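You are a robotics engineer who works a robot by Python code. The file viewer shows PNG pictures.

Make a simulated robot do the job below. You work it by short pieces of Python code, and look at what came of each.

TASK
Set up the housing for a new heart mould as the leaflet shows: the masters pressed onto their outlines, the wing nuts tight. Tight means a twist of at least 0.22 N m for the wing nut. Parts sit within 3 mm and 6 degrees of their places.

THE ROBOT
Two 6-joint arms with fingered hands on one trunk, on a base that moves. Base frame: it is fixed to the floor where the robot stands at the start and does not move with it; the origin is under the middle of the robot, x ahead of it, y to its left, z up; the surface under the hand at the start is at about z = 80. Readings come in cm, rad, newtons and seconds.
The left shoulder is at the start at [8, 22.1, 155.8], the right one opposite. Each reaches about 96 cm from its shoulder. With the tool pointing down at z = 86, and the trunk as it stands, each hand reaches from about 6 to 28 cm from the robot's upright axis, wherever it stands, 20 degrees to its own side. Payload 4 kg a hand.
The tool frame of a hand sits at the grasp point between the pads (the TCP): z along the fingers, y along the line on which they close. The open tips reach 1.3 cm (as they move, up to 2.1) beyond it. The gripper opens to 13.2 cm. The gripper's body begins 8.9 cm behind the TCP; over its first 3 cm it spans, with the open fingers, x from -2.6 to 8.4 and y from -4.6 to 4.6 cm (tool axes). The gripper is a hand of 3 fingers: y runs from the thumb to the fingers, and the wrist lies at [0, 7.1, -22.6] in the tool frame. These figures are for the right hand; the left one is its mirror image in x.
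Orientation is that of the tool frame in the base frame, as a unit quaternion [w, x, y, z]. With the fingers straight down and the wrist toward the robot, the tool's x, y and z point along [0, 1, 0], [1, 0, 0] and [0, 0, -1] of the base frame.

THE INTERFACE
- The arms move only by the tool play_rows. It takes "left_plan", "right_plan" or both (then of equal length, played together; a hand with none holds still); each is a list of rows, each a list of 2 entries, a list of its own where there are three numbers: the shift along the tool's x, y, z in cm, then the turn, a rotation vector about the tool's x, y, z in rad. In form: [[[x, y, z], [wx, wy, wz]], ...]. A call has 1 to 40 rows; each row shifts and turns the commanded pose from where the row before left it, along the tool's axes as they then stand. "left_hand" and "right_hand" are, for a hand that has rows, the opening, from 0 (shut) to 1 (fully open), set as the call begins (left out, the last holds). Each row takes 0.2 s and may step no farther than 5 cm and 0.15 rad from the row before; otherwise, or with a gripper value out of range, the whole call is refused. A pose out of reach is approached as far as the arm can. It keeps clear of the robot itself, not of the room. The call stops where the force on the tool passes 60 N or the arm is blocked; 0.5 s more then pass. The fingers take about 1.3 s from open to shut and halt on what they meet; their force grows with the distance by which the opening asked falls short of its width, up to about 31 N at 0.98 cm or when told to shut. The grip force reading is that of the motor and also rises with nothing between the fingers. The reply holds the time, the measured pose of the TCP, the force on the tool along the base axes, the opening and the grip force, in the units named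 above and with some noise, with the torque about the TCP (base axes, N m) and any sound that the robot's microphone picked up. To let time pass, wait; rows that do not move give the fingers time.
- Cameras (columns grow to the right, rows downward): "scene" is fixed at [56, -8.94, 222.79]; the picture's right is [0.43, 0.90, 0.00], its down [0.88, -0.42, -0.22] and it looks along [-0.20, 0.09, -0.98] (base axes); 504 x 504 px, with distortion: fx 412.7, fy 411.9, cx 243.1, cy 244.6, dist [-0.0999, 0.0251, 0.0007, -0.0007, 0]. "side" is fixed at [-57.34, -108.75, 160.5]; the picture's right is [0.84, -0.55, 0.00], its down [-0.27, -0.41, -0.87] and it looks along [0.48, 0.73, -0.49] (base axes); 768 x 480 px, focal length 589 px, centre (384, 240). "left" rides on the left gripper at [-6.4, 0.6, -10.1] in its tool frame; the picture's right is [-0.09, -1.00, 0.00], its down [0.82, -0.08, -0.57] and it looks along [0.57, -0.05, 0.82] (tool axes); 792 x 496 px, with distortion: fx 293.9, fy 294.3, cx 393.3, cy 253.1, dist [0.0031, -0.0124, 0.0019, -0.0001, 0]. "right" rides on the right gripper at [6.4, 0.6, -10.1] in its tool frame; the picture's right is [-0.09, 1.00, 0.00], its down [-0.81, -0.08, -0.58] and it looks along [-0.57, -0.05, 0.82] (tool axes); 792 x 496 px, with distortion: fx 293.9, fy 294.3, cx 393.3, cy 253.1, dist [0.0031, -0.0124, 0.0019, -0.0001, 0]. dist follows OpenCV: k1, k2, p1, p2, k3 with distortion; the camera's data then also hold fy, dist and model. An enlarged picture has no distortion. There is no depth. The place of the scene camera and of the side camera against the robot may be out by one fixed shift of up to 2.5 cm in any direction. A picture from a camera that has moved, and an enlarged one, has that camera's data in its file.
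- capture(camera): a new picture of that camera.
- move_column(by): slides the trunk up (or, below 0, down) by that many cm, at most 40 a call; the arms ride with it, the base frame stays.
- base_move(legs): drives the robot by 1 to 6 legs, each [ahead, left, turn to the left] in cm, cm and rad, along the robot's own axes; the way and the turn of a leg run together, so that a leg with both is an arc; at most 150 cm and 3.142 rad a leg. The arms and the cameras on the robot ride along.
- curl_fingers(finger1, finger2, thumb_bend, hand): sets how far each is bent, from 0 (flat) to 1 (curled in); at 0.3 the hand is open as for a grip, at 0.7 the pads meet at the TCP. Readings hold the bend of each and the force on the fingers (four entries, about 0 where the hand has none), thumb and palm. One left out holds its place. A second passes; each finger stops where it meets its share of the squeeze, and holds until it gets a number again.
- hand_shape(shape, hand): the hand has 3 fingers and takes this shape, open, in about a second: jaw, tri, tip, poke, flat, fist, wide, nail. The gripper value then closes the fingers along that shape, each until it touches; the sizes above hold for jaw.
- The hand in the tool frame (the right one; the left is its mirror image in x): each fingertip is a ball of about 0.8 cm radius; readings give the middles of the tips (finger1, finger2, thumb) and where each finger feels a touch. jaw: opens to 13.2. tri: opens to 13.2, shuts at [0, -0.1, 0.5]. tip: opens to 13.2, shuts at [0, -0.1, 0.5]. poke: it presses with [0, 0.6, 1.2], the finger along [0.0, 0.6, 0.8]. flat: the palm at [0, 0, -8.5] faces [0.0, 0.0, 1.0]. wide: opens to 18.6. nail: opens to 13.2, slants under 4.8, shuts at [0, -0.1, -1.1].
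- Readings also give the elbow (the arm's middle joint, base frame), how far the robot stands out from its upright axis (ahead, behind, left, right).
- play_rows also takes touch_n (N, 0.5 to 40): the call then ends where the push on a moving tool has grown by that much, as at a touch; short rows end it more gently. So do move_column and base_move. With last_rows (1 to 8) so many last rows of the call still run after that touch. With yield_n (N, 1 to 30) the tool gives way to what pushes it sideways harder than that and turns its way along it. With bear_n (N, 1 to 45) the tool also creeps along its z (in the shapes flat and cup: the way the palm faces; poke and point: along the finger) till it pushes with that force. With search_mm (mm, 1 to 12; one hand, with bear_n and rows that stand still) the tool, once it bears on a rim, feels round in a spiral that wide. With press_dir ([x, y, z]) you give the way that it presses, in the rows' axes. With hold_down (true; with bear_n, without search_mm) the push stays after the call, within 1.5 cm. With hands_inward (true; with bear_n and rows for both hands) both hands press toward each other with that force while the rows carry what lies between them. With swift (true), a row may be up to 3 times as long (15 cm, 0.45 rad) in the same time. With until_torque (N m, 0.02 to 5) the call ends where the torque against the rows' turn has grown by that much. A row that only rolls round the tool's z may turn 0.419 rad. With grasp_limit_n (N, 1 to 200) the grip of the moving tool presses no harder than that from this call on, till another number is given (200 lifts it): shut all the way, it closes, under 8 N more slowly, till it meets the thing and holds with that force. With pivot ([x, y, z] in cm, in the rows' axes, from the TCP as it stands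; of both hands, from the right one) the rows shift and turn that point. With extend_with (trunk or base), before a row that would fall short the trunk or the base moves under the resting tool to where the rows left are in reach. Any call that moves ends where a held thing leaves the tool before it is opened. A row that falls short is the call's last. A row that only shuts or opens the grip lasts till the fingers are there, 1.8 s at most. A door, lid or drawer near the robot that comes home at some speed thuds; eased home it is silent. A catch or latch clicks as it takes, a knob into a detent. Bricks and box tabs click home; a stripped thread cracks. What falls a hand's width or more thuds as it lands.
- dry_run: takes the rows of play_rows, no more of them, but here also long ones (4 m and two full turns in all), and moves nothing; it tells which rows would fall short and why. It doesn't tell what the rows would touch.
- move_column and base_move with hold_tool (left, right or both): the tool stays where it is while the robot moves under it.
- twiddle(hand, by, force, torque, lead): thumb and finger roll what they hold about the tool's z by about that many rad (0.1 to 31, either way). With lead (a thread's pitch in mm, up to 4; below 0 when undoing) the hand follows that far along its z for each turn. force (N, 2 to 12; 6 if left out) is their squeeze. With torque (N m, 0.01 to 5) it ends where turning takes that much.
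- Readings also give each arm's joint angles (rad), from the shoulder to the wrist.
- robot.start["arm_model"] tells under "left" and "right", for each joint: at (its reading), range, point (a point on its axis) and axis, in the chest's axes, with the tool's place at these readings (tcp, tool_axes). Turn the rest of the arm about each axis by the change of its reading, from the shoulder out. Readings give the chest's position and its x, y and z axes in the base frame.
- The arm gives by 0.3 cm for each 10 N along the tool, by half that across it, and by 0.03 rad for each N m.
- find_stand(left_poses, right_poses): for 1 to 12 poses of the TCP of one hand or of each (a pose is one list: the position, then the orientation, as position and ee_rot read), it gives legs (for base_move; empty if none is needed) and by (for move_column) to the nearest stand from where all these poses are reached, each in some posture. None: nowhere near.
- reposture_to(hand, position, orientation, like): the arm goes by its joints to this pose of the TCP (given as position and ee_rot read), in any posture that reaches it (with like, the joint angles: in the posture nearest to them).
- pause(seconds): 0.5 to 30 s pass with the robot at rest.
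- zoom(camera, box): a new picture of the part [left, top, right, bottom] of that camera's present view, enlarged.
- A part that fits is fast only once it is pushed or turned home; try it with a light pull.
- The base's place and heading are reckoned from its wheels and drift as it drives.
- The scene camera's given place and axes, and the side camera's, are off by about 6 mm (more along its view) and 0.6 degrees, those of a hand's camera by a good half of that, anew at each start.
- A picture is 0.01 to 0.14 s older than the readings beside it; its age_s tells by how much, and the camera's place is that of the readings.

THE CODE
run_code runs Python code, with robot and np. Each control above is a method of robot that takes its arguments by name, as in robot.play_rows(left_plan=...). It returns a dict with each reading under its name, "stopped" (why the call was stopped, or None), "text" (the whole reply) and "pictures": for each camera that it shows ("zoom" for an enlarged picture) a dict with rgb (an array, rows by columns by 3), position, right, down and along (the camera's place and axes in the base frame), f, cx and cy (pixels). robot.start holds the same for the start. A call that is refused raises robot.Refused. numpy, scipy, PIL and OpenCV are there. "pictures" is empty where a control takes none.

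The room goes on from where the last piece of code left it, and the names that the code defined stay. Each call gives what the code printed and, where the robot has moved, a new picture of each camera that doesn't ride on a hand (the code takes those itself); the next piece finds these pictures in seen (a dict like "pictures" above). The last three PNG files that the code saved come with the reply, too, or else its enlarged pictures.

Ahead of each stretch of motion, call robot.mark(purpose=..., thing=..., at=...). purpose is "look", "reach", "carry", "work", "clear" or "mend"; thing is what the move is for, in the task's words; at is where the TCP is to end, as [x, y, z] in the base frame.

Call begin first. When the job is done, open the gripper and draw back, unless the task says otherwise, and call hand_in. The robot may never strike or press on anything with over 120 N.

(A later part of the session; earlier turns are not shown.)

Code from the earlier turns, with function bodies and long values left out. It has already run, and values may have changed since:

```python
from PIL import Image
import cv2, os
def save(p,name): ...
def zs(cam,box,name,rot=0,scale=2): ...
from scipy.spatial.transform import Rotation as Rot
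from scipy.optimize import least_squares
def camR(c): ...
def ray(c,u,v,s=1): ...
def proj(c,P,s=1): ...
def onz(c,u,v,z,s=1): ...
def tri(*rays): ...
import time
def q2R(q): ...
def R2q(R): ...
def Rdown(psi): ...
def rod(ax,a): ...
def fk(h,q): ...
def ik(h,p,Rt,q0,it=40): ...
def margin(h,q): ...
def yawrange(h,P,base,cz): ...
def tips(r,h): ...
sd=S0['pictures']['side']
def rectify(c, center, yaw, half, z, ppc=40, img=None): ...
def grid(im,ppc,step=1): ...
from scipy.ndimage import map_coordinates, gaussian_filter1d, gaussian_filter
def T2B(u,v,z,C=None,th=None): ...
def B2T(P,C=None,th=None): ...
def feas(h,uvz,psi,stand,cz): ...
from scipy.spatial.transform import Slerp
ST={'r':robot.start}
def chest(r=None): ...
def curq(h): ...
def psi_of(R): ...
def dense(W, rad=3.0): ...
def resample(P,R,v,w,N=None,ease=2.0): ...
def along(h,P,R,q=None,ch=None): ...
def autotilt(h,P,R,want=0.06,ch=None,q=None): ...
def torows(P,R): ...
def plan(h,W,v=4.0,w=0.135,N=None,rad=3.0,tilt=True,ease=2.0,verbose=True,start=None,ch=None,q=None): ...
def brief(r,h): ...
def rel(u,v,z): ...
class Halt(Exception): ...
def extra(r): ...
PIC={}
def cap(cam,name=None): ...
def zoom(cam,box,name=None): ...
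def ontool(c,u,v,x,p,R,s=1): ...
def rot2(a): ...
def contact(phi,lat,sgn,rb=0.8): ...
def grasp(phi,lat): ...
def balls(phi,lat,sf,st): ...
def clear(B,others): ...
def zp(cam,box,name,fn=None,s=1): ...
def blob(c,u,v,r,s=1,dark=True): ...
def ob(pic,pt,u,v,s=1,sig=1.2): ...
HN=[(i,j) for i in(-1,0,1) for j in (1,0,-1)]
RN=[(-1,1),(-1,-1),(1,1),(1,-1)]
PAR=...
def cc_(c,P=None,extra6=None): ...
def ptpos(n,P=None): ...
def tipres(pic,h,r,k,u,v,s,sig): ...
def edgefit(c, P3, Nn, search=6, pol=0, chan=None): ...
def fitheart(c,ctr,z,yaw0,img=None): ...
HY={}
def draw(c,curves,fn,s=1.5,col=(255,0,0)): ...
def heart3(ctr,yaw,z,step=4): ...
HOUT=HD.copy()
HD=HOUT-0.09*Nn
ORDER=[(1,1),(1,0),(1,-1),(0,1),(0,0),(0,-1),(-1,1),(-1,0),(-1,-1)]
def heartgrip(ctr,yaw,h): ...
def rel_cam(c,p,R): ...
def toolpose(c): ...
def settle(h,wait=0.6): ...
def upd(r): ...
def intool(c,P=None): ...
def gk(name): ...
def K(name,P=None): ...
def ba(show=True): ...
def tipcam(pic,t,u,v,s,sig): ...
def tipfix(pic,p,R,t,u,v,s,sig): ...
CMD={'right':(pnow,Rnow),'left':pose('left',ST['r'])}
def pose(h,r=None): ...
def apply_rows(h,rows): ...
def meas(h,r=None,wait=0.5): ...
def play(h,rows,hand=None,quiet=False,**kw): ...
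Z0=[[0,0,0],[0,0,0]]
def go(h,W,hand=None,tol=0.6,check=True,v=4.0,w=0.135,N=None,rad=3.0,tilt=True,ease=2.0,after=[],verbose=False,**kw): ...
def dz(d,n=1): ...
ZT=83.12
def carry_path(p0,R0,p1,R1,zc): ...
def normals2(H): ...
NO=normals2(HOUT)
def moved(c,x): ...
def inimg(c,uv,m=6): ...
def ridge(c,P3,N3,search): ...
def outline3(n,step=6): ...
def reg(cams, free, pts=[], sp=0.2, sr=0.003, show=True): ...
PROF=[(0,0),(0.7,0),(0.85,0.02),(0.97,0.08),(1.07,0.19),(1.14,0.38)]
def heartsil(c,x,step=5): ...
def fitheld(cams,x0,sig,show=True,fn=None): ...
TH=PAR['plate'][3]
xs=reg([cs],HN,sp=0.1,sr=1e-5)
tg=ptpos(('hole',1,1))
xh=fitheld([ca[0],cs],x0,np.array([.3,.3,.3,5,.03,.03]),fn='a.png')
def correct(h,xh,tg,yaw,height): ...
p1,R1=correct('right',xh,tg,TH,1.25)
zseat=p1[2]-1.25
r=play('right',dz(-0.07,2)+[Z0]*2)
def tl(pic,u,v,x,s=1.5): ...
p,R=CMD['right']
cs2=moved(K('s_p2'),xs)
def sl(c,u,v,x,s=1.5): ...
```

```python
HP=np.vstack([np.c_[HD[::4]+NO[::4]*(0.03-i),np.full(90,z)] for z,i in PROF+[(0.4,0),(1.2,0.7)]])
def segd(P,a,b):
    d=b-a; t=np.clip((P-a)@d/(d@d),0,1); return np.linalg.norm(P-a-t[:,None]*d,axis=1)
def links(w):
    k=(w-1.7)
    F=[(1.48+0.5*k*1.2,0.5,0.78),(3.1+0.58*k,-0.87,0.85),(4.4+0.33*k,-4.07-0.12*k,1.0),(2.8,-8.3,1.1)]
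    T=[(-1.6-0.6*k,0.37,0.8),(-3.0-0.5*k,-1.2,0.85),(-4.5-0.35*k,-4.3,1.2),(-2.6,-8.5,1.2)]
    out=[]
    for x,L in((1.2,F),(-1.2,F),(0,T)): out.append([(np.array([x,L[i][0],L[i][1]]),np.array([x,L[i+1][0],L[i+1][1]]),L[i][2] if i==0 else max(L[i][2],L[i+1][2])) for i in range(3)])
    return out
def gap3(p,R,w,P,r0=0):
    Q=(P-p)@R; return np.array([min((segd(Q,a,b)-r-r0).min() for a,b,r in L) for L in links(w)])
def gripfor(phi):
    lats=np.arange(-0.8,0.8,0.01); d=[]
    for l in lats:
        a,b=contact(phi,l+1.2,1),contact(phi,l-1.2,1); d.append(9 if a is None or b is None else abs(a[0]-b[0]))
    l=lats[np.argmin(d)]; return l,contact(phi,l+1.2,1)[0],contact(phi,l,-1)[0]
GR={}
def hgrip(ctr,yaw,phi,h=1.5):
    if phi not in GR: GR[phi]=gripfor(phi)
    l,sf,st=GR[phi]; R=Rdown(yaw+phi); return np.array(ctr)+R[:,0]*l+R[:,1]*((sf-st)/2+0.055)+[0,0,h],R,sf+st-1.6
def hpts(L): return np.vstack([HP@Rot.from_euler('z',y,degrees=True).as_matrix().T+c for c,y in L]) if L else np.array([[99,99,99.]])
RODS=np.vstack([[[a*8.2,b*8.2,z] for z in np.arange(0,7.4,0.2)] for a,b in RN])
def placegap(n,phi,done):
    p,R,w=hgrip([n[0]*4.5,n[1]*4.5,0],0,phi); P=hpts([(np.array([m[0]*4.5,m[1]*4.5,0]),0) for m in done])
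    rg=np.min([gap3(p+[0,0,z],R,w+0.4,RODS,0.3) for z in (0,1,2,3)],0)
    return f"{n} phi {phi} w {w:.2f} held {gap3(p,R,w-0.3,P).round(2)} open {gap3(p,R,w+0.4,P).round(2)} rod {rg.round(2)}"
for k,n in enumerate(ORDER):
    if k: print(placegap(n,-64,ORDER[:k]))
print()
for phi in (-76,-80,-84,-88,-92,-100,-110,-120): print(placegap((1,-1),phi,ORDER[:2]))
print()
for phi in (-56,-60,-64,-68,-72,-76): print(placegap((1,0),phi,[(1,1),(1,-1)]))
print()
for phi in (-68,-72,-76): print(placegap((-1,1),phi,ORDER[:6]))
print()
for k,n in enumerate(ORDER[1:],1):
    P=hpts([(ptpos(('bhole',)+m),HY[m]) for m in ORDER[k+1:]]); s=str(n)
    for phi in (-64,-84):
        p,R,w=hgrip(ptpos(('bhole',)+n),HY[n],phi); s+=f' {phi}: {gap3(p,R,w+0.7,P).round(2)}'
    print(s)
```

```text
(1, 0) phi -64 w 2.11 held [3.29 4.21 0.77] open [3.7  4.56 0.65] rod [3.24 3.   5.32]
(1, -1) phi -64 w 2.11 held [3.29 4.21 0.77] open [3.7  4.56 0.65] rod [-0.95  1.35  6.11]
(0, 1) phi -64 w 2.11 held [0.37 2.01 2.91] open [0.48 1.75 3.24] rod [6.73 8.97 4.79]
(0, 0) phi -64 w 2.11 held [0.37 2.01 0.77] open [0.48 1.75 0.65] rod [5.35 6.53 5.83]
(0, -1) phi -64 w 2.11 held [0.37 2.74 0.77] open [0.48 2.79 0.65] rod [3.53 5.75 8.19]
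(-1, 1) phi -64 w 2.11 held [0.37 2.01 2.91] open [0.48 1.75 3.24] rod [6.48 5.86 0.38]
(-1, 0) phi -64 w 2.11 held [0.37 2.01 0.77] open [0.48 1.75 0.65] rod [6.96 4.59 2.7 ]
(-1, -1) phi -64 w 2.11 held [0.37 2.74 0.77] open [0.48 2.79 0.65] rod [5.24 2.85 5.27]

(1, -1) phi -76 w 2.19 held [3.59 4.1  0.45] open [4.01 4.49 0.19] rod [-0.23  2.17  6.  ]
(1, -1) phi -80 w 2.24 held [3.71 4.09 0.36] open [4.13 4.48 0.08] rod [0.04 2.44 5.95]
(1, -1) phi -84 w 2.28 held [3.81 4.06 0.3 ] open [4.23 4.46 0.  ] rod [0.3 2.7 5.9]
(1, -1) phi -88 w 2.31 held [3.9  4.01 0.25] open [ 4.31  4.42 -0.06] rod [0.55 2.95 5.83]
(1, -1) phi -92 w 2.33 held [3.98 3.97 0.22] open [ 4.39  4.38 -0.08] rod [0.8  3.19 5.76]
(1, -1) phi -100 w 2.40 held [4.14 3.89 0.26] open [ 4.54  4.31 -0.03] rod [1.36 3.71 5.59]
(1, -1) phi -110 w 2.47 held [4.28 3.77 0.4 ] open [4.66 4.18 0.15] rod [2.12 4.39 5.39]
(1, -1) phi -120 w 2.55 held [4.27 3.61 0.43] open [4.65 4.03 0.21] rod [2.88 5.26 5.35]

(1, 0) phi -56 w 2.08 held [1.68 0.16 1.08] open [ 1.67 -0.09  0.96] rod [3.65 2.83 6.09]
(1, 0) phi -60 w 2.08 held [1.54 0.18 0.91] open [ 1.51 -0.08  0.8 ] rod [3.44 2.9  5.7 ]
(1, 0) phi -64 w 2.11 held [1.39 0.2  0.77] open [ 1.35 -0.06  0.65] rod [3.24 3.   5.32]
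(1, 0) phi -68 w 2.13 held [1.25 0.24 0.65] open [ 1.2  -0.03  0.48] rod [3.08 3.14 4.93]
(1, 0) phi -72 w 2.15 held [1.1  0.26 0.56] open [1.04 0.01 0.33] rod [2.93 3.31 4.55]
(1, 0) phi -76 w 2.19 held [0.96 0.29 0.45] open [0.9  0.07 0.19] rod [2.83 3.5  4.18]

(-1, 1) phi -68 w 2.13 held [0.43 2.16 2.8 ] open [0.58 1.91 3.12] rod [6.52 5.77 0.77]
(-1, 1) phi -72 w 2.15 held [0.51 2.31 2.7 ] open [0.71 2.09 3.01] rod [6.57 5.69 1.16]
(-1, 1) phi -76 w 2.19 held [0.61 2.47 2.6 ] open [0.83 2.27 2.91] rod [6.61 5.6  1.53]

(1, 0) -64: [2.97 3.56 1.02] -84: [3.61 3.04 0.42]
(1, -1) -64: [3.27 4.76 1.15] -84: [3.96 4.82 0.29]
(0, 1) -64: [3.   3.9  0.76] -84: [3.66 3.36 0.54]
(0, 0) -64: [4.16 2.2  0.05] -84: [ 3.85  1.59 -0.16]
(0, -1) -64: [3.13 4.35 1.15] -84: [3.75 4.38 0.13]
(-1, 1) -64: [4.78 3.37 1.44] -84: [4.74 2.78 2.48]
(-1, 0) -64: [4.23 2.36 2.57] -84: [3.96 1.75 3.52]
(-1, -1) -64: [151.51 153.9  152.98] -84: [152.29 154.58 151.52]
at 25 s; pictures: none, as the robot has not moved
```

```python
ONBOARD=[n for n in ORDER[1:]]; DONE=[(1,1)]
def boxpts(c,yaw,hx,hy,z0,z1,st=0.5):
    xs=np.linspace(-hx,hx,max(2,int(2*hx/st)+1)); ys=np.linspace(-hy,hy,max(2,int(2*hy/st)+1)); zs_=np.linspace(z0,z1,max(2,int((z1-z0)/st)+1))
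    G=np.array(np.meshgrid(xs,ys,zs_)).reshape(3,-1).T; G=G[(np.abs(np.abs(G[:,0])-hx)<1e-6)|(np.abs(np.abs(G[:,1])-hy)<1e-6)|(G[:,2]>z1-1e-6)]
    return np.c_[G[:,:2]@rot2(yaw).T+np.array(c[:2]),G[:,2]]
def rodpts(): return np.vstack([[ptpos(('rodbot',)+m)+[0.3*np.cos(a),0.3*np.sin(a),z] for z in np.arange(0,7.41,0.37) for a in np.arange(0,6.28,0.785)] for m in RN])
def obst():
    O={'rods':rodpts(),'post1':boxpts(PAR['post1'],34,1.3,1.3,80,85.1)}
    O['placed']=hpts([(ptpos(('hole',)+m),TH) for m in DONE])[::2]
    if ONBOARD: O['board']=hpts([(ptpos(('bhole',)+m),HY[m]) for m in ONBOARD])[::2]
    return O
def pathgap(h,w,O=None,skip=()):
    P,R,_=ST['path_'+h]; O=O or obst(); t=np.arange(0,len(P)-0.99,0.25); Pi=np.c_[[np.interp(t,np.arange(len(P)),P[:,j]) for j in range(3)]].T; Ri=Slerp(np.arange(len(P)),R)(t).as_matrix()
    return {k:round(float(min(gap3(p,r,w,Q).min() for p,r in zip(Pi,Ri))),2) for k,Q in O.items() if k not in skip}
def choose(phi):
    best=[]
    for n in ONBOARD:
        P=hpts([(ptpos(('bhole',)+m),HY[m]) for m in ONBOARD if m!=n]); p,R,w=hgrip(ptpos(('bhole',)+n),HY[n],phi); best.append((min(gap3(p,R,w+0.7,P).min(),0.9),n))
    return max(best,key=lambda b:b[0])
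def leave_and_reach(n,phi,name,wrel=2.8):
    p0,R0=CMD['right']; pg,Rg,w=hgrip(ptpos(('bhole',)+n),HY[n],phi); pg[2]=ZT+1.6
    zc=ZT+2.8; g=T2B(-0.5,-9.5,zc); a0,a1=psi_of(R0),psi_of(Rg); f=np.linalg.norm(g[:2]-p0[:2]); f=f/(f+np.linalg.norm(pg[:2]-g[:2]))
    R0=Rdown(a0)
    W=[(np.r_[p0[:2],zc],R0,1.3)]
    b=B2T(p0)
    if b[0]>2 and b[1]<-2: W.append((T2B(0.5,-6,zc),R0,2.0)); f=min(f,0.2)
    if b[0]<-2 and b[1]>2: W.append((T2B(-2,1,zc),R0,2.0))
    W+=[(g,Rdown(a0+f*(a1-a0)),6.0),(np.r_[pg[:2],zc],Rg,1.2),(pg,Rg)]
    rows=plan('right',W,verbose=False); gp=pathgap('right',wrel); print(gp)
    if min(gp['rods'],gp['post1'],gp['board'])<0.1: raise Halt('gap')
    t=robot.dry_run(right_plan=rows)['text']
    if 'every row is in reach' not in t: print(t); raise Halt('dry')
    robot.mark(purpose='clear',thing='placed master',at=np.r_[p0[:2],zc].round(1).tolist())
    r=play('right',[Z0],hand=wrel/13.2,quiet=True)
    robot.mark(purpose='reach',thing=name,at=np.r_[pg[:2],ZT].round(1).tolist())
    r=play('right',rows)
    if r['stopped'] or np.linalg.norm(pose('right',r)[0]-CMD['right'][0])>0.6: raise Halt('off')
def camat(c,p,R):
    # the picture's camera as it stands when the tool is at (p,R)
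    d=intool(c); M=R@camR(d); d.update(position=p+R@d['position'],right=M[:,0],down=M[:,1],along=M[:,2]); return d
def look_board(n,fn='a.png'):
    time.sleep(0.6); c=zp('right',[290,140,500,272],'tmp'); cm=camat(c,*CMD['right'])
    x=fitheld([cm],np.r_[ptpos(('bhole',)+n),HY[n],0,0],np.array([.3,.3,.01,5,.001,.001]),fn=fn); print('  vs model',x[:3]-ptpos(('bhole',)+n),x[3]-HY[n],'cmd-read',CMD['right'][0]-meas('right',wait=0)[0]); return x
g,n=choose(-64); print(g,n)
leave_and_reach(n,-64,'second master')
xb=look_board(n)
zp('scene',[200,325,260,385],'tmp2','b.png',1.5)
```

```text
0.9 (1, 0)
{'rods': 1.73, 'post1': 2.69, 'placed': 0.28, 'board': 1.15}
t=30.0 right p=[ 53.01 -41.45  84.41] psi=43.23 zax=[0.003 0.001] F=[0.9, 0.9, -0.8] T=[0.02, 0.01, -0.01] w=2.93 g=0.1 cz=158.35 stop=None
held [ 52.977 -41.488  82.196 107.698   0.     -0.   ] n [69] med 0.47
  vs model [-0.07   0.066  0.567] 0.48874913603737014 cmd-read [-0.107  0.005  0.287]
at 30 s; pictures: scene, side, a.png, b.png
```

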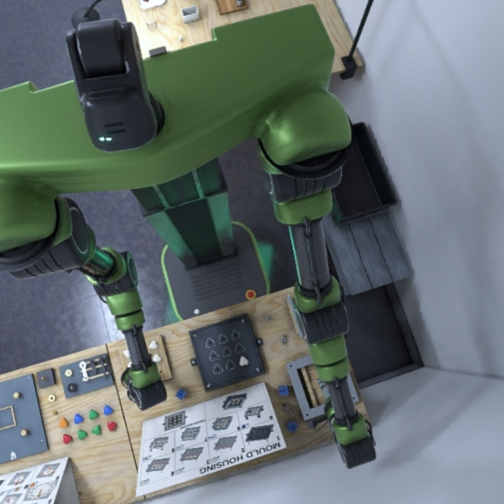

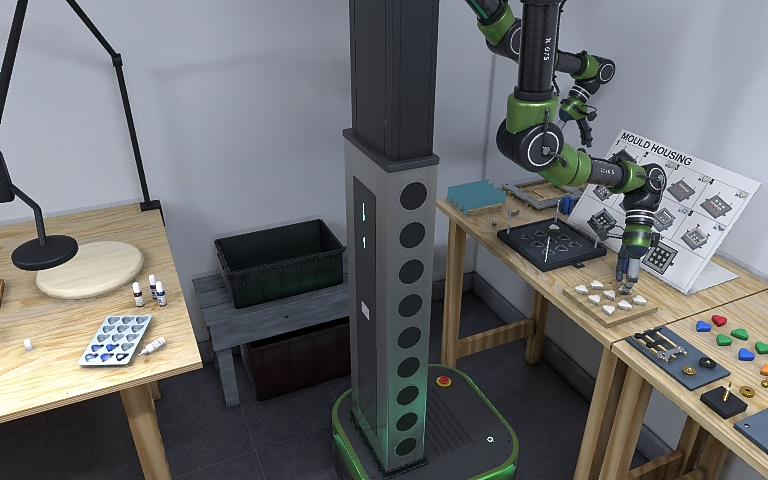

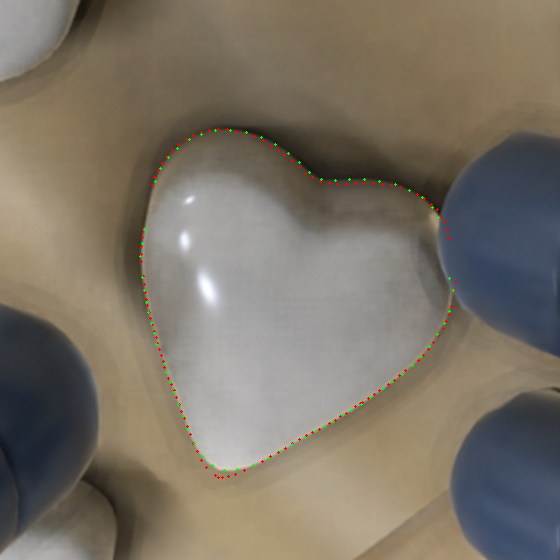

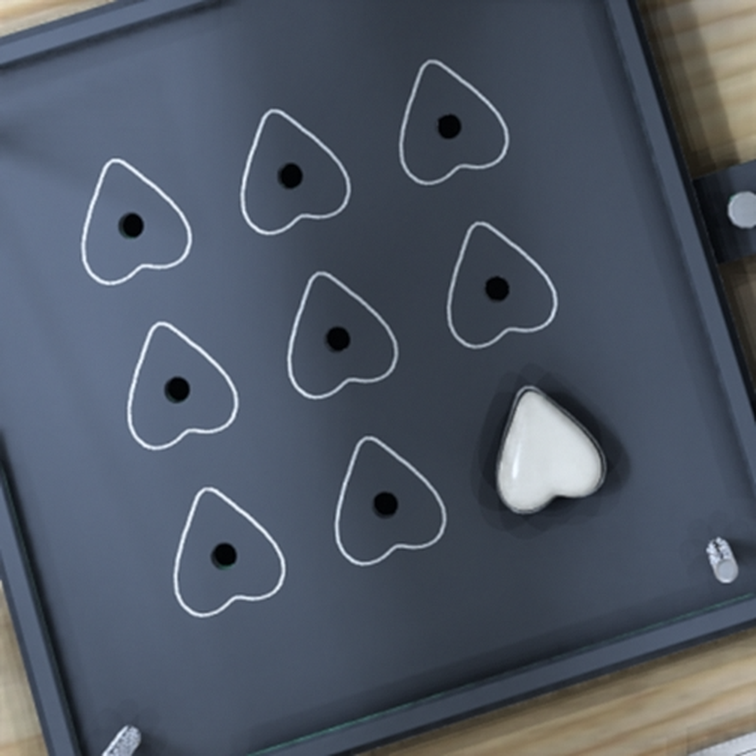

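```python
HD=HOUT-0.055*NO
def rob(r): return r*np.sqrt(np.log1p(r*r+1e-9)/(r*r+1e-9))
def fitheld(cams,x0,sig,show=True,fn=None):
    x=np.array(x0,float)
    for srch in (0.28,0.14,0.07):
        D=[]
        for c in cams:
            rgb=gaussian_filter(c['rgb'].astype(float),(0.7,0.7,0)); L,uv,n=heartsil(c,x); ppc=c['f']/((x[:3]-c['position'])@c['along'])
            t=np.linspace(-1,1,61)*srch*ppc; S=uv[:,None]+n[:,None]*t[None,:,None]
            smp=lambda S:np.stack([map_coordinates(rgb[...,k],[S[...,1],S[...,0]],order=1,mode='nearest') for k in range(3)],-1)
            gr=np.linalg.norm(smp(S+n[:,None]*0.8)-smp(S-n[:,None]*0.8),axis=2)*(smp(S-n[:,None]*2)[...,0]>smp(S+n[:,None]*2)[...,0]-4); i=gr.argmax(1); j=np.arange(len(uv)); q=S[j,i]
            d=max(3,0.06*ppc); ins=smp((q-n*d)[:,None])[:,0]; 
            ok=(gr[j,i]>8)&(i>1)&(i<59)&(ins[:,0]>ins[:,2]*0.93)&(ins[:,0]>60)&inimg(c,uv)
            D.append((L[ok],q[ok],n[ok],ppc))
        def res(x):
            R=Rot.from_rotvec([x[4],x[5],0]).as_matrix()@Rot.from_euler('z',x[3],degrees=True).as_matrix()
            return np.concatenate([rob(((proj(c,L@R.T+x[:3])-q)*n).sum(1)/(max(0.015,srch/6)*ppc)) for c,(L,q,n,ppc) in zip(cams,D)]+[(x-x0)/sig*2])
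        s=least_squares(res,x,x_scale=[.1,.1,.1,2,.02,.02]); x=s.x
    if show: print('held',x.round(3),'n',[len(d[0]) for d in D],'med',np.median(np.abs(s.fun)).round(2))
    if fn:
        ims=[]
        for c,d in zip(cams,D):
            L,uv,n=heartsil(c,x,3); m=proj(c,x[:3])[0]; hw=int(d[3]*2.8); sc=280/hw; M=np.array([[sc,0,280-sc*m[0]],[0,sc,280-sc*m[1]]]); im=cv2.warpAffine(c['rgb'],M,(560,560),flags=cv2.INTER_CUBIC)
            for u,v in uv@M[:,:2].T+M[:,2]: cv2.circle(im,(int(round(u)),int(round(v))),1,(255,0,0),-1)
            for u,v in d[1]@M[:,:2].T+M[:,2]: cv2.circle(im,(int(round(u)),int(round(v))),1,(0,255,0),-1)
            ims.append(im)
        Image.fromarray(np.hstack(ims)).save(fn)
    return x
def sync(h,k=0.7):
    p,R=meas(h,wait=0.3); p0,R0=CMD[h]; rv=Rot.from_matrix(R@R0.T).as_rotvec(); CMD[h]=(p0+k*(p-p0),Rot.from_rotvec(rv*k).as_matrix()@R0)
def pick(n,phi,xb,force=10):
    pg,Rg,w=hgrip(xb[:3],xb[3],phi); pg[2]=ZT+0.25
    r=go('right',[(pg,Rg)],v=0.5,ease=1,after=dz(0.08,9),touch_n=2.5,tol=None,check=False,hand=(2.85 if phi>-70 else 3.0)/13.2)
    if not r['stopped'] or abs(CMD['right'][0][2]-ZT)>0.33: raise Halt('touch height')
    r=play('right',[Z0],hand=0,grasp_limit_n=force); print('   ',r['right_finger forces'],r['right_touch'])
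    if not 1.5<r['right_width']<2.5 or min(np.array(r['right_finger forces'])[[0,1,4]])<1: raise Halt('grip')
    p,R=CMD['right']; CMD['right']=(np.r_[(p[:2]+pg[:2])/2,ZT-0.05],R); ONBOARD.remove(n)
def carry(m,phi,name):
    p0,R0=CMD['right']; pp,Rp,w=hgrip(ptpos(('hole',)+m),TH,phi); pp[2]=ZT+2.4; zc=ZT+3.0
    a0,a1=psi_of(R0),psi_of(Rp); g=T2B(-0.5,-9.5,zc); f=np.linalg.norm(g[:2]-p0[:2]); f=f/(f+np.linalg.norm(pp[:2]-g[:2]))
    mid=[]
    if m==(1,-1): mid=[(T2B(1.0,-5.5,zc),Rp,2.0)]; f=0.8
    if m==(-1,1): mid=[(T2B(-2,1,zc),Rp,2.0)]
    W=[(p0+[0,0,1.2],R0,0),(np.r_[p0[:2],zc],Rdown(a0),0.9),(g,Rdown(a0+f*(a1-a0)),6.0)]+mid+[(np.r_[pp[:2],zc-0.2],Rp,0.5),(pp,Rp)]
    rows=plan('right',W[1:],start=W[0][:2],verbose=False); gp=pathgap('right',1.9); print(gp)
    if min(gp.values())<0.1: raise Halt('gap')
    rows=dz(-0.45)+dz(-0.75)+rows
    t=robot.dry_run(right_plan=rows)['text']
    if 'every row is in reach' not in t: print(t); raise Halt('dry')
    robot.mark(purpose='carry',thing=name,at=np.r_[pp[:2],ZT].round(1).tolist())
    r=play('right',rows)
    if r['stopped'] or np.linalg.norm(pose('right',r)[0]-CMD['right'][0])>0.6 or r['right_width']<1.3: raise Halt('off')
def look_plate(m,fn='a.png',h=2.4):
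    time.sleep(0.6); sync('right')
    zp('right',[290,140,500,272],'t1'); zp('right',[100,0,700,376],'t2'); tg=ptpos(('hole',)+m)
    uv=proj(cc_(dict(sd,cam='side')),tg+[0,0,1.5])[0]; zp('side',[uv[0]-48,uv[1]-30,uv[0]+48,uv[1]+30],'t3')
    ca=[camat(PIC[k],*CMD['right']) for k in('t1','t2')]; x=reg(ca,HN,sp=0.12,sr=0.002); ca=[moved(c,x) for c in ca]
    cs=moved(K('t3'),xs)
    xh=fitheld([ca[0],cs],np.r_[tg+[0,0,h],TH,0,0],np.array([.3,.3,.2,5,.02,.02]),fn=fn); print('err',xh[:3]-tg,round(xh[3]-TH,1),'heart below tcp',round(CMD['right'][0][2]+x[2]-xh[2],2)); return xh
sync('right'); xb=look_board(n)
pick(n,-64,xb); m=ORDER[len(DONE)]
carry(m,-64,'second master'); xh=look_plate(m)
```

```text
held [ 53.169 -41.645  81.63  107.667   0.     -0.   ] n [71] med 0.49
  vs model [ 0.122 -0.091  0.002] 0.4578245287267748 cmd-read [-0.032  0.001  0.086]
t=32.8 right p=[ 53.24 -41.58  83.07] psi=43.84 zax=[-0.001  0.003] F=[0.2, -0.4, -0.8] T=[0.01, -0.01, -0.05] w=2.94 g=0.0 cz=158.34 stop=stopped in row 12 (right hand): the force on the tool changed by as much as was asked; the commanded pose now lies on the row's line, as far along as the tool got
    ["stopped in row 12 (right hand): the force on the tool changed by as much as was asked; the commanded pose now lies on the row's line, as far along as the tool got"]
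t=34.0 right p=[ 53.18 -41.49  83.04] psi=43.84 zax=[-0.001  0.003] F=[0.5, -0.9, 0.4] T=[0.01, 0.0, -0.03] w=1.91 g=9.4 cz=158.34 stop=None
    [3.0, 2.2, 0.0, 0.0, 5.4, 0.0] [[0.67, 1.21, 0.55], [-0.74, 0.99, 0.5], [-0.06, -1.23, 0.53]]
{'rods': 1.28, 'post1': 3.18, 'placed': 2.31, 'board': 1.68}
t=38.6 right p=[ 62.08 -15.01  85.61] psi=-72.62 zax=[-0.002  0.002] F=[-0.3, 0.0, -0.3] T=[-0.04, 0.02, -0.02] w=1.89 g=10.2 cz=158.35 stop=None
reg [-0.027  0.018 -0.041 -0.004  0.004 -0.   ] n [56, 238] med 0.18
held [ 61.887 -15.088  84.255  -9.408   0.008  -0.001] n [43, 48] med 0.75
err [0.012 0.166 2.645] -0.6 heart below tcp 1.32
at 39 s; pictures: scene, side, a.png
```

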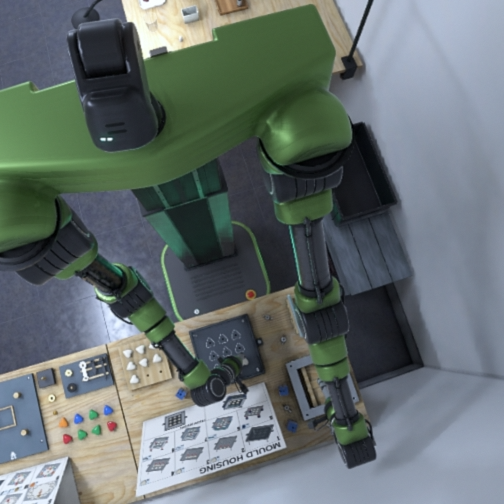

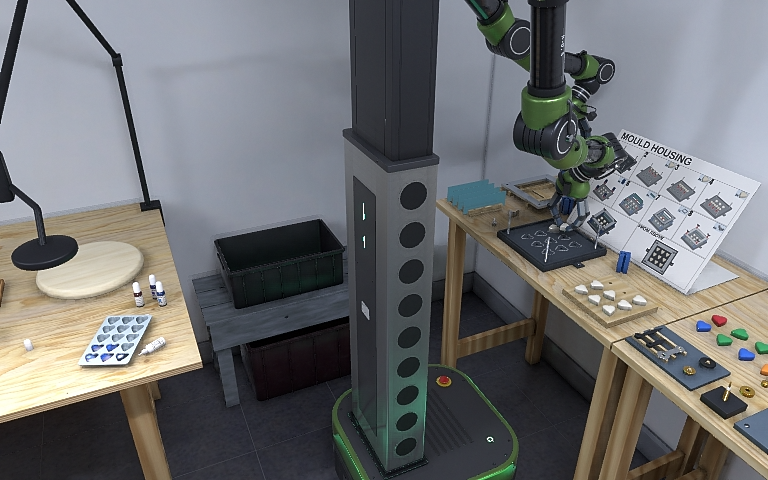

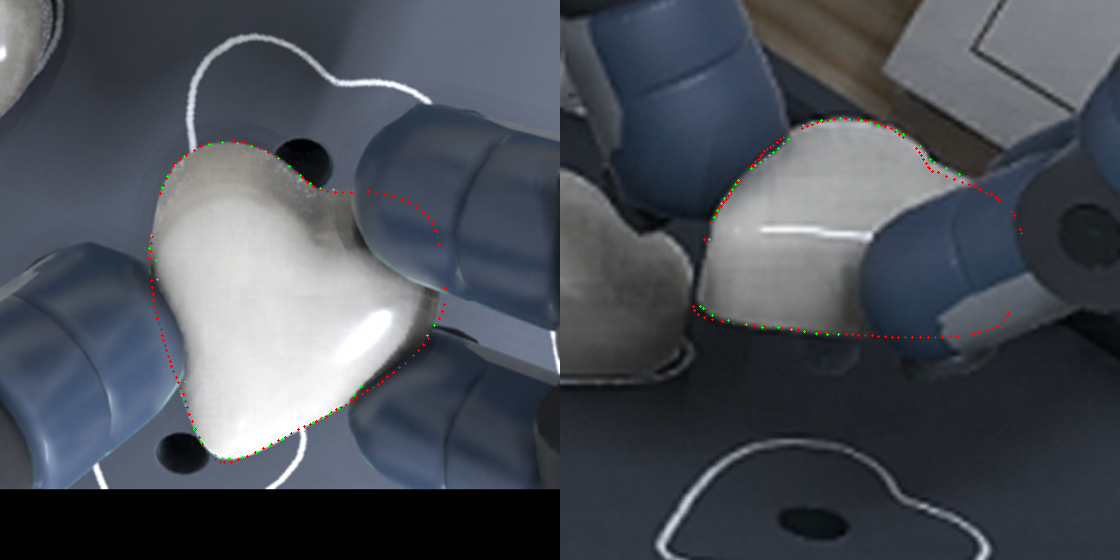

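```python
def place(m,xh,name,force=5.0):
    tg=ptpos(('hole',)+m); p1,R1=correct('right',xh,tg,TH,1.2); zs_=p1[2]-1.2
    r=go('right',[(p1,R1)],v=0.5,ease=1,after=dz(0.2,4)+dz(0.12,8),touch_n=force,tol=None,check=False)
    snap='snap' in r['text']; print('   height',round(CMD['right'][0][2]-zs_,2),'snap',snap,r['right_finger forces'])
    p,R=CMD['right']; CMD['right']=(np.r_[(p[:2]+p1[:2])/2,p[2]-0.08],R)
    return snap
snap=place(m,xh,'second master')
zp('right',[290,140,500,272],'tmp','a.png',1.5); zp('side',[535,218,595,256],'tmp2','c.png',1.5)
```

```text
t=41.8 right p=[ 62.03 -15.25  83.07] psi=-72.05 zax=[0. 0.] F=[-0.4, 1.7, -0.7] T=[0.02, 0.01, -0.02] w=1.77 g=9.6 cz=158.37 stop=stopped in row 14 (right hand): the force on the tool changed by as much as was asked; the commanded pose now lies on the row's line, as far along as the tool got
    ['heard: snap', "stopped in row 14 (right hand): the force on the tool changed by as much as was asked; the commanded pose now lies on the row's line, as far along as the tool got"]
   height 0.1 snap True [5.5, 3.4, 0.1, 0.0, 8.9, 0.0]
at 42 s; pictures: scene, side, a.png, c.png
```

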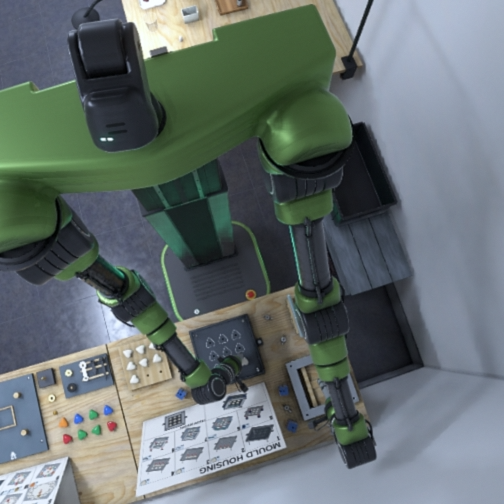

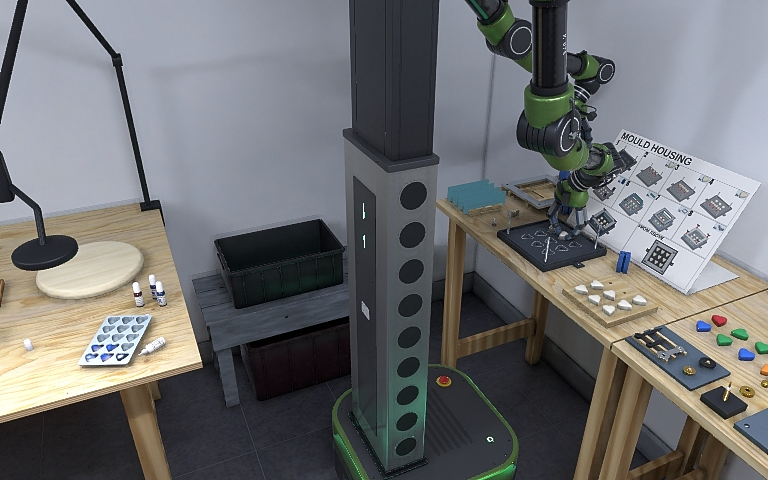

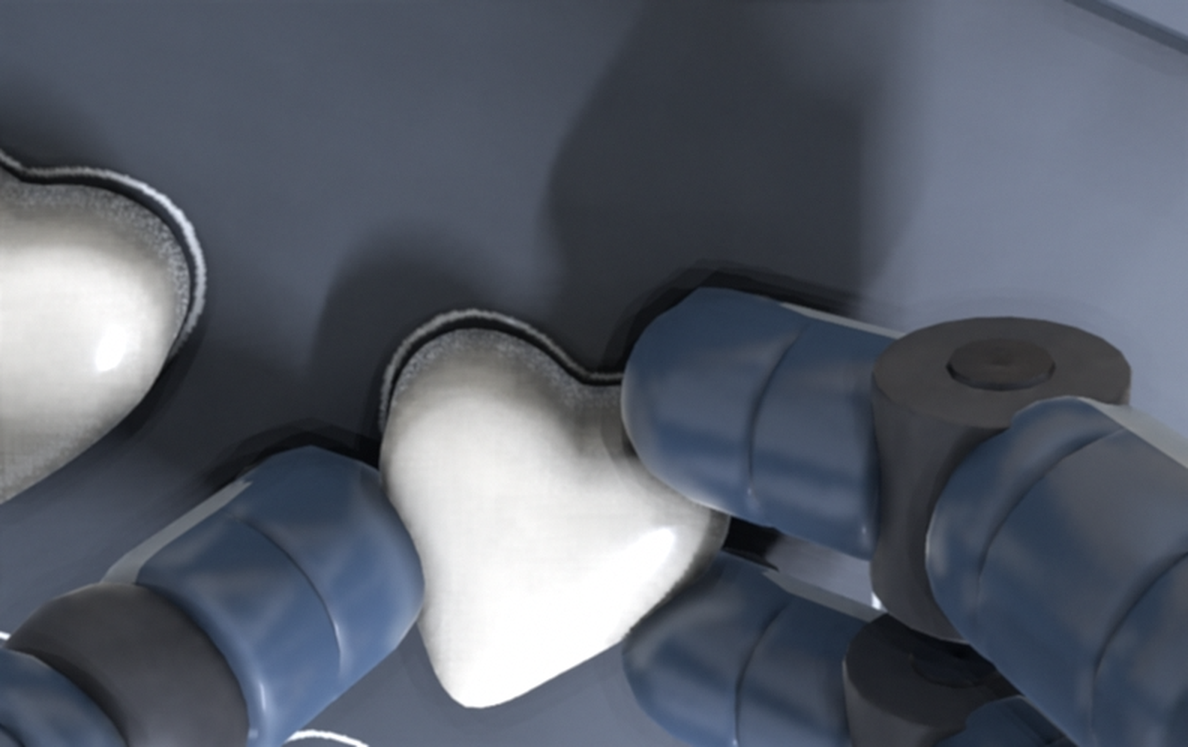

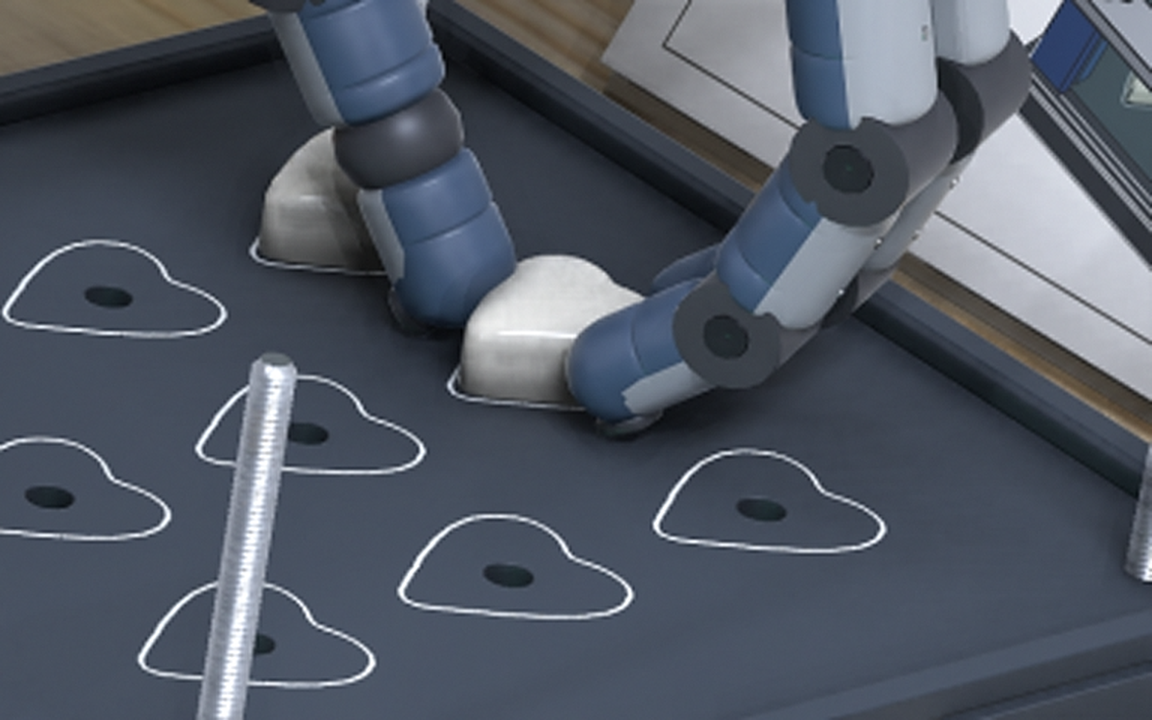

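```python
robot.mark(purpose='work',thing='second master',at=CMD['right'][0].round(1).tolist())
r=play('right',dz(-0.09,2)+[Z0]*3); print(r['right_finger forces'])
zp('right',[290,140,500,272],'tmp','a.png',1.5); zp('side',[535,218,595,256],'tmp2','c.png',1.5)
```

```text
t=42.9 right p=[ 62.05 -15.17  83.14] psi=-72.05 zax=[0. 0.] F=[1.6, 3.6, -2.2] T=[0.05, 0.01, -0.01] w=1.69 g=9.8 cz=158.37 stop=None
[4.1, 2.1, 0.0, 0.1, 8.2, 0.0]
at 43 s; pictures: scene, side, a.png, c.png
```

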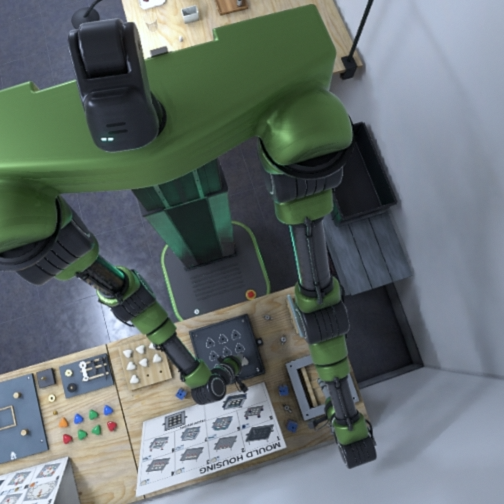

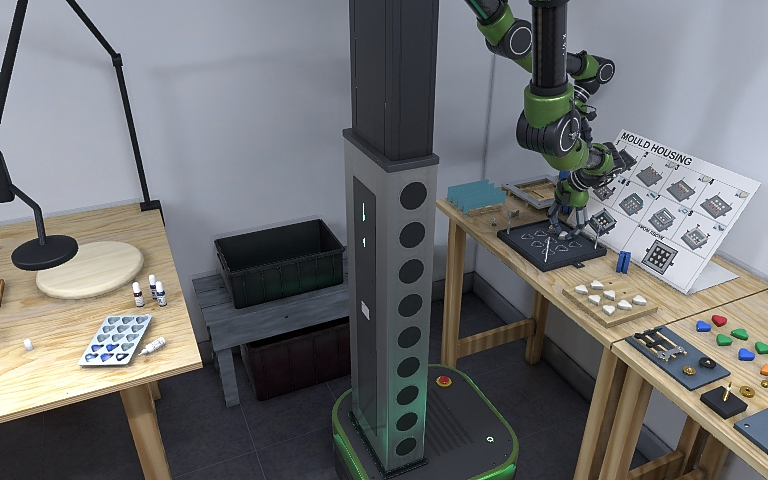

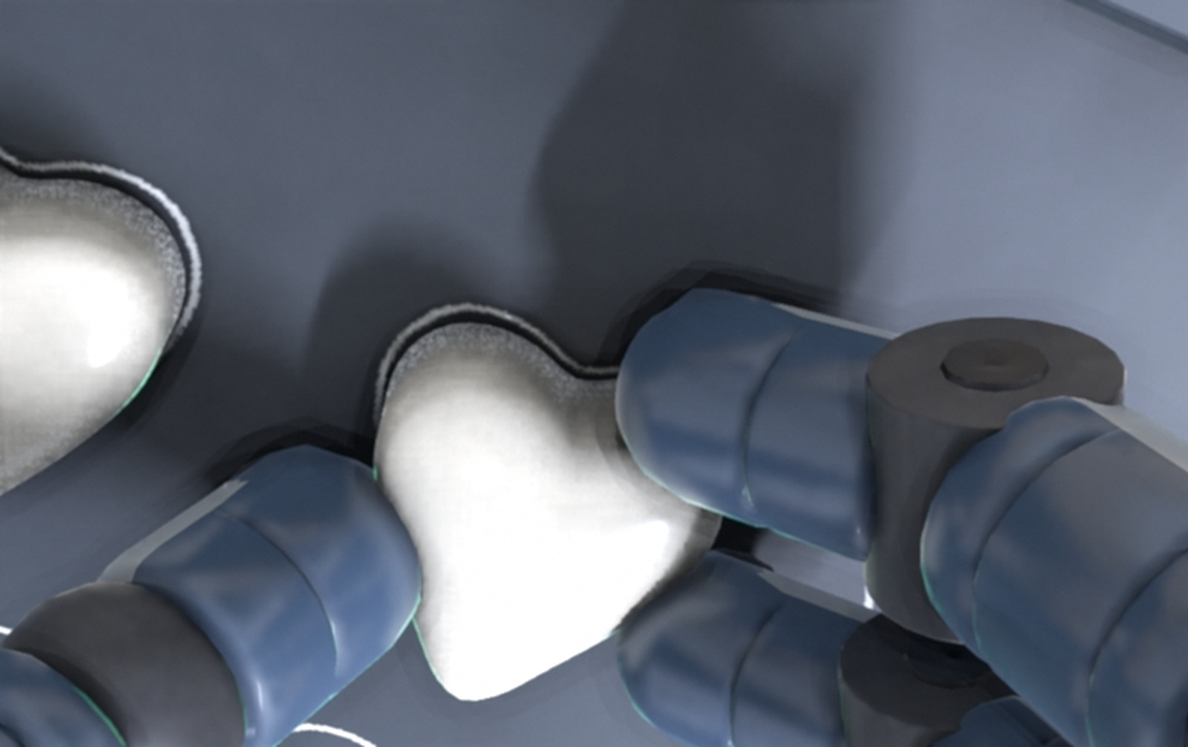

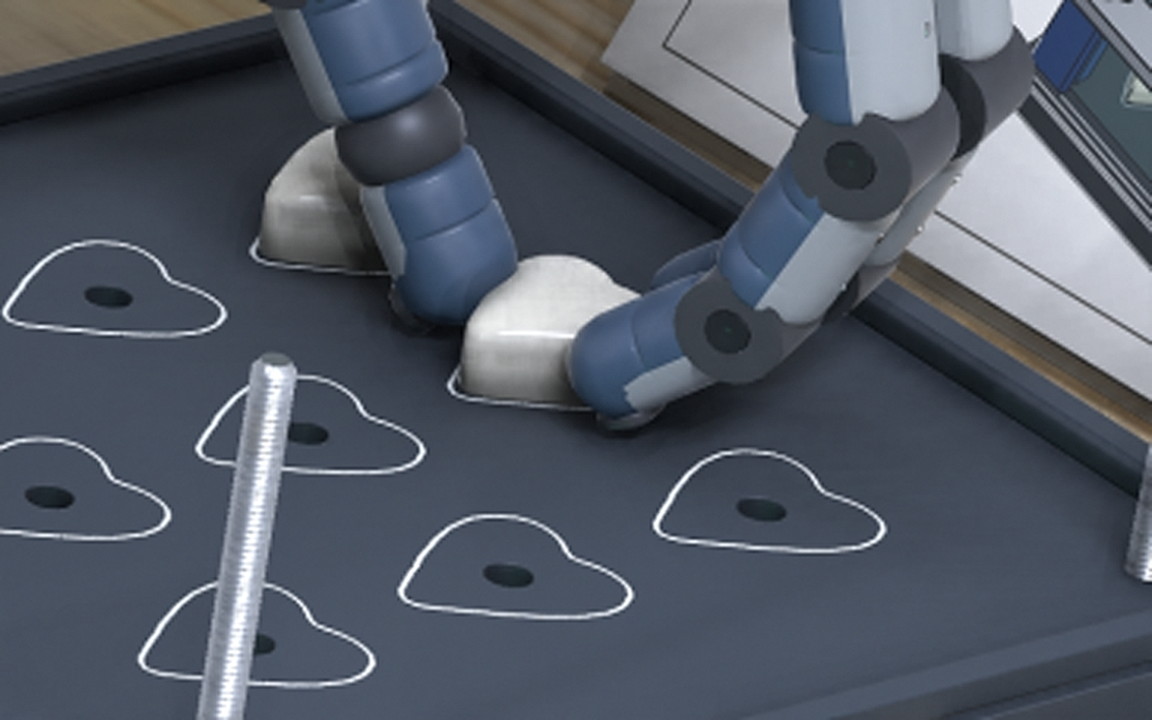

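```python
DONE.append(m); m=ORDER[len(DONE)]; phi=-85
g,n=choose(phi); print(g,n,m)
leave_and_reach(n,phi,'third master'); sync('right'); xb=look_board(n,'b.png')
pick(n,phi,xb)
carry(m,phi,'third master'); xh=look_plate(m)
```

```text
0.46652033383092695 (0, 1) (1, -1)
{'rods': 1.02, 'post1': 4.88, 'placed': 0.3, 'board': 1.13}
t=48.5 right p=[ 48.91 -35.88  84.69] psi=23.67 zax=[-0.001  0.003] F=[0.5, -0.7, 0.3] T=[0.0, 0.0, -0.02] w=2.81 g=0.0 cz=158.36 stop=None
held [ 49.423 -36.465  81.629 109.098  -0.     -0.   ] n [63] med 0.39
  vs model [ 0.121 -0.056  0.   ] 0.4552210086526429 cmd-read [ 0.049 -0.015  0.006]
t=51.2 right p=[ 49.11 -36.14  83.12] psi=24.08 zax=[-0.001  0.003] F=[-0.6, 1.1, 0.4] T=[0.0, 0.04, -0.01] w=3.04 g=0.1 cz=158.35 stop=stopped in row 11 (right hand): the force on the tool changed by as much as was asked; the commanded pose now lies on the row's line, as far along as the tool got
    ["stopped in row 11 (right hand): the force on the tool changed by as much as was asked; the commanded pose now lies on the row's line, as far along as the tool got"]
t=52.5 right p=[ 49.09 -36.14  83.13] psi=23.99 zax=[-0.002  0.001] F=[-0.1, 0.3, -0.4] T=[-0.01, 0.05, -0.02] w=1.92 g=10.1 cz=158.36 stop=None
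    [3.5, 6.0, 0.1, 0.0, 8.0, 0.1] [[0.53, 1.38, 0.65], [-0.8, 1.27, 0.58], [0.17, -1.0, 0.51]]
{'rods': 0.45, 'post1': 5.48, 'placed': 2.06, 'board': 1.48}
t=57.1 right p=[ 61.67 -19.46  85.68] psi=-93.90 zax=[ 0.002 -0.002] F=[0.3, 0.2, 0.4] T=[-0.04, -0.02, 0.03] w=1.87 g=10.3 cz=158.36 stop=None
reg [-0.009 -0.078 -0.051 -0.004  0.002  0.005] n [51, 237] med 0.17
held [ 61.238 -19.946  84.21  -12.063   0.008  -0.003] n [39, 41] med 0.62
err [ 0.052 -0.247  2.601] -3.2 heart below tcp 1.39
at 57 s; pictures: scene, side, b.png, a.png
```

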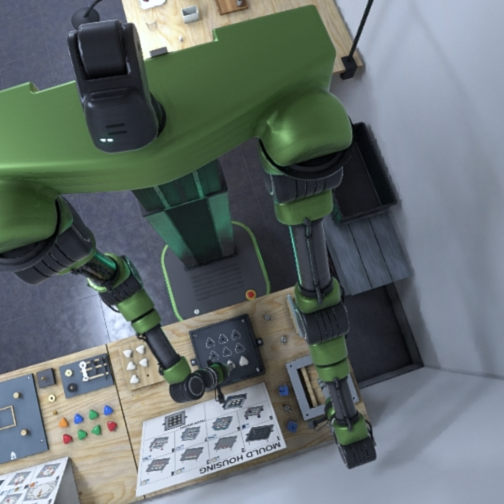

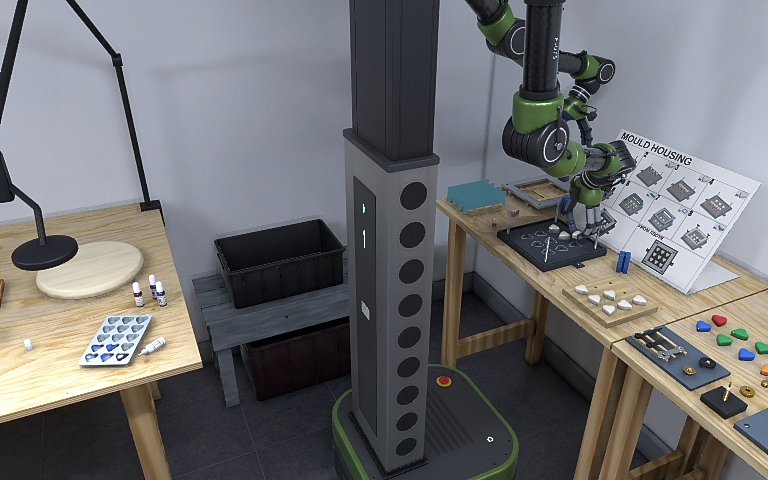

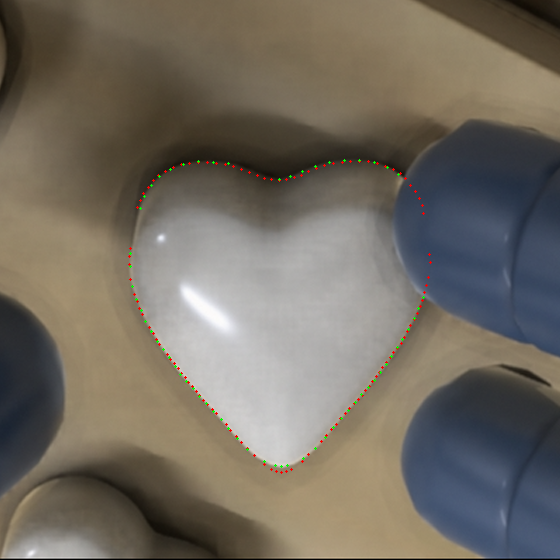

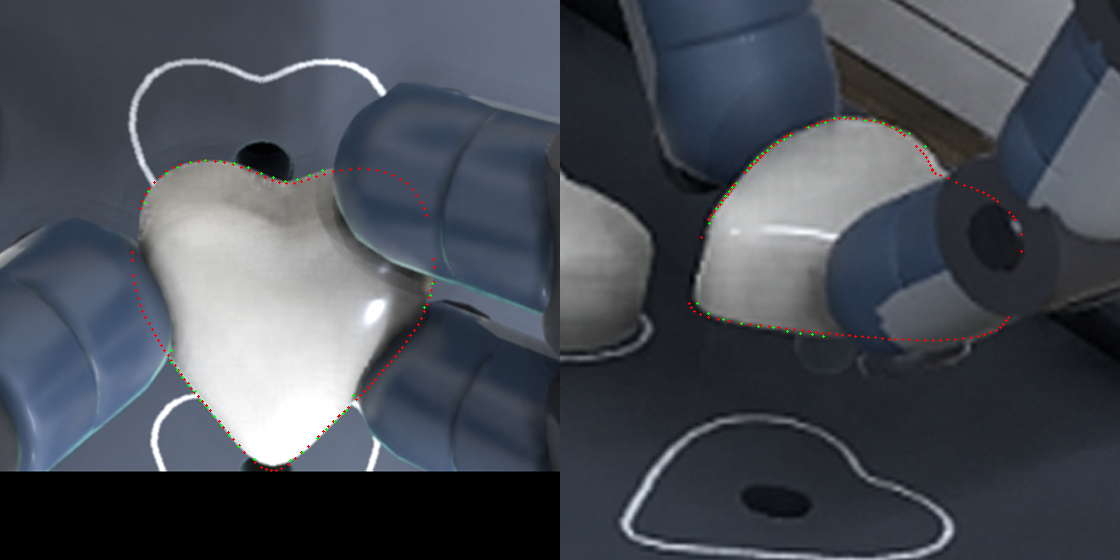

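```python
p1,R1=correct('right',xh,ptpos(('hole',)+m),TH,0); O=obst()
g=min(gap3(p1+[0,0,z],R1,1.9,O['rods']).min() for z in(0,1,2)); print(g,gap3(p1,R1,1.9,O['placed']),gap3(p1,R1,2.45,O['placed']))
if g>0.12:
    snap=place(m,xh,'third master')
    zp('right',[290,140,500,272],'tmp','a.png',1.5); zp('side',[555,218,615,256],'tmp2','c.png',1.5)
```

```text
0.16465753391685434 [3.478 3.807 0.144] [ 3.806  4.119 -0.084]
t=60.3 right p=[ 61.58 -19.48  83.13] psi=-90.57 zax=[-0.    -0.002] F=[-1.4, -1.6, 1.0] T=[-0.04, -0.02, 0.01] w=1.76 g=9.6 cz=158.35 stop=stopped in row 13 (right hand): the force on the tool changed by as much as was asked; the commanded pose now lies on the row's line, as far along as the tool got
    ['heard: snap', "stopped in row 13 (right hand): the force on the tool changed by as much as was asked; the commanded pose now lies on the row's line, as far along as the tool got"]
   height 0.13 snap True [4.4, 8.2, 0.1, 0.1, 7.7, 0.0]
at 60 s; pictures: scene, side, a.png, c.png
```

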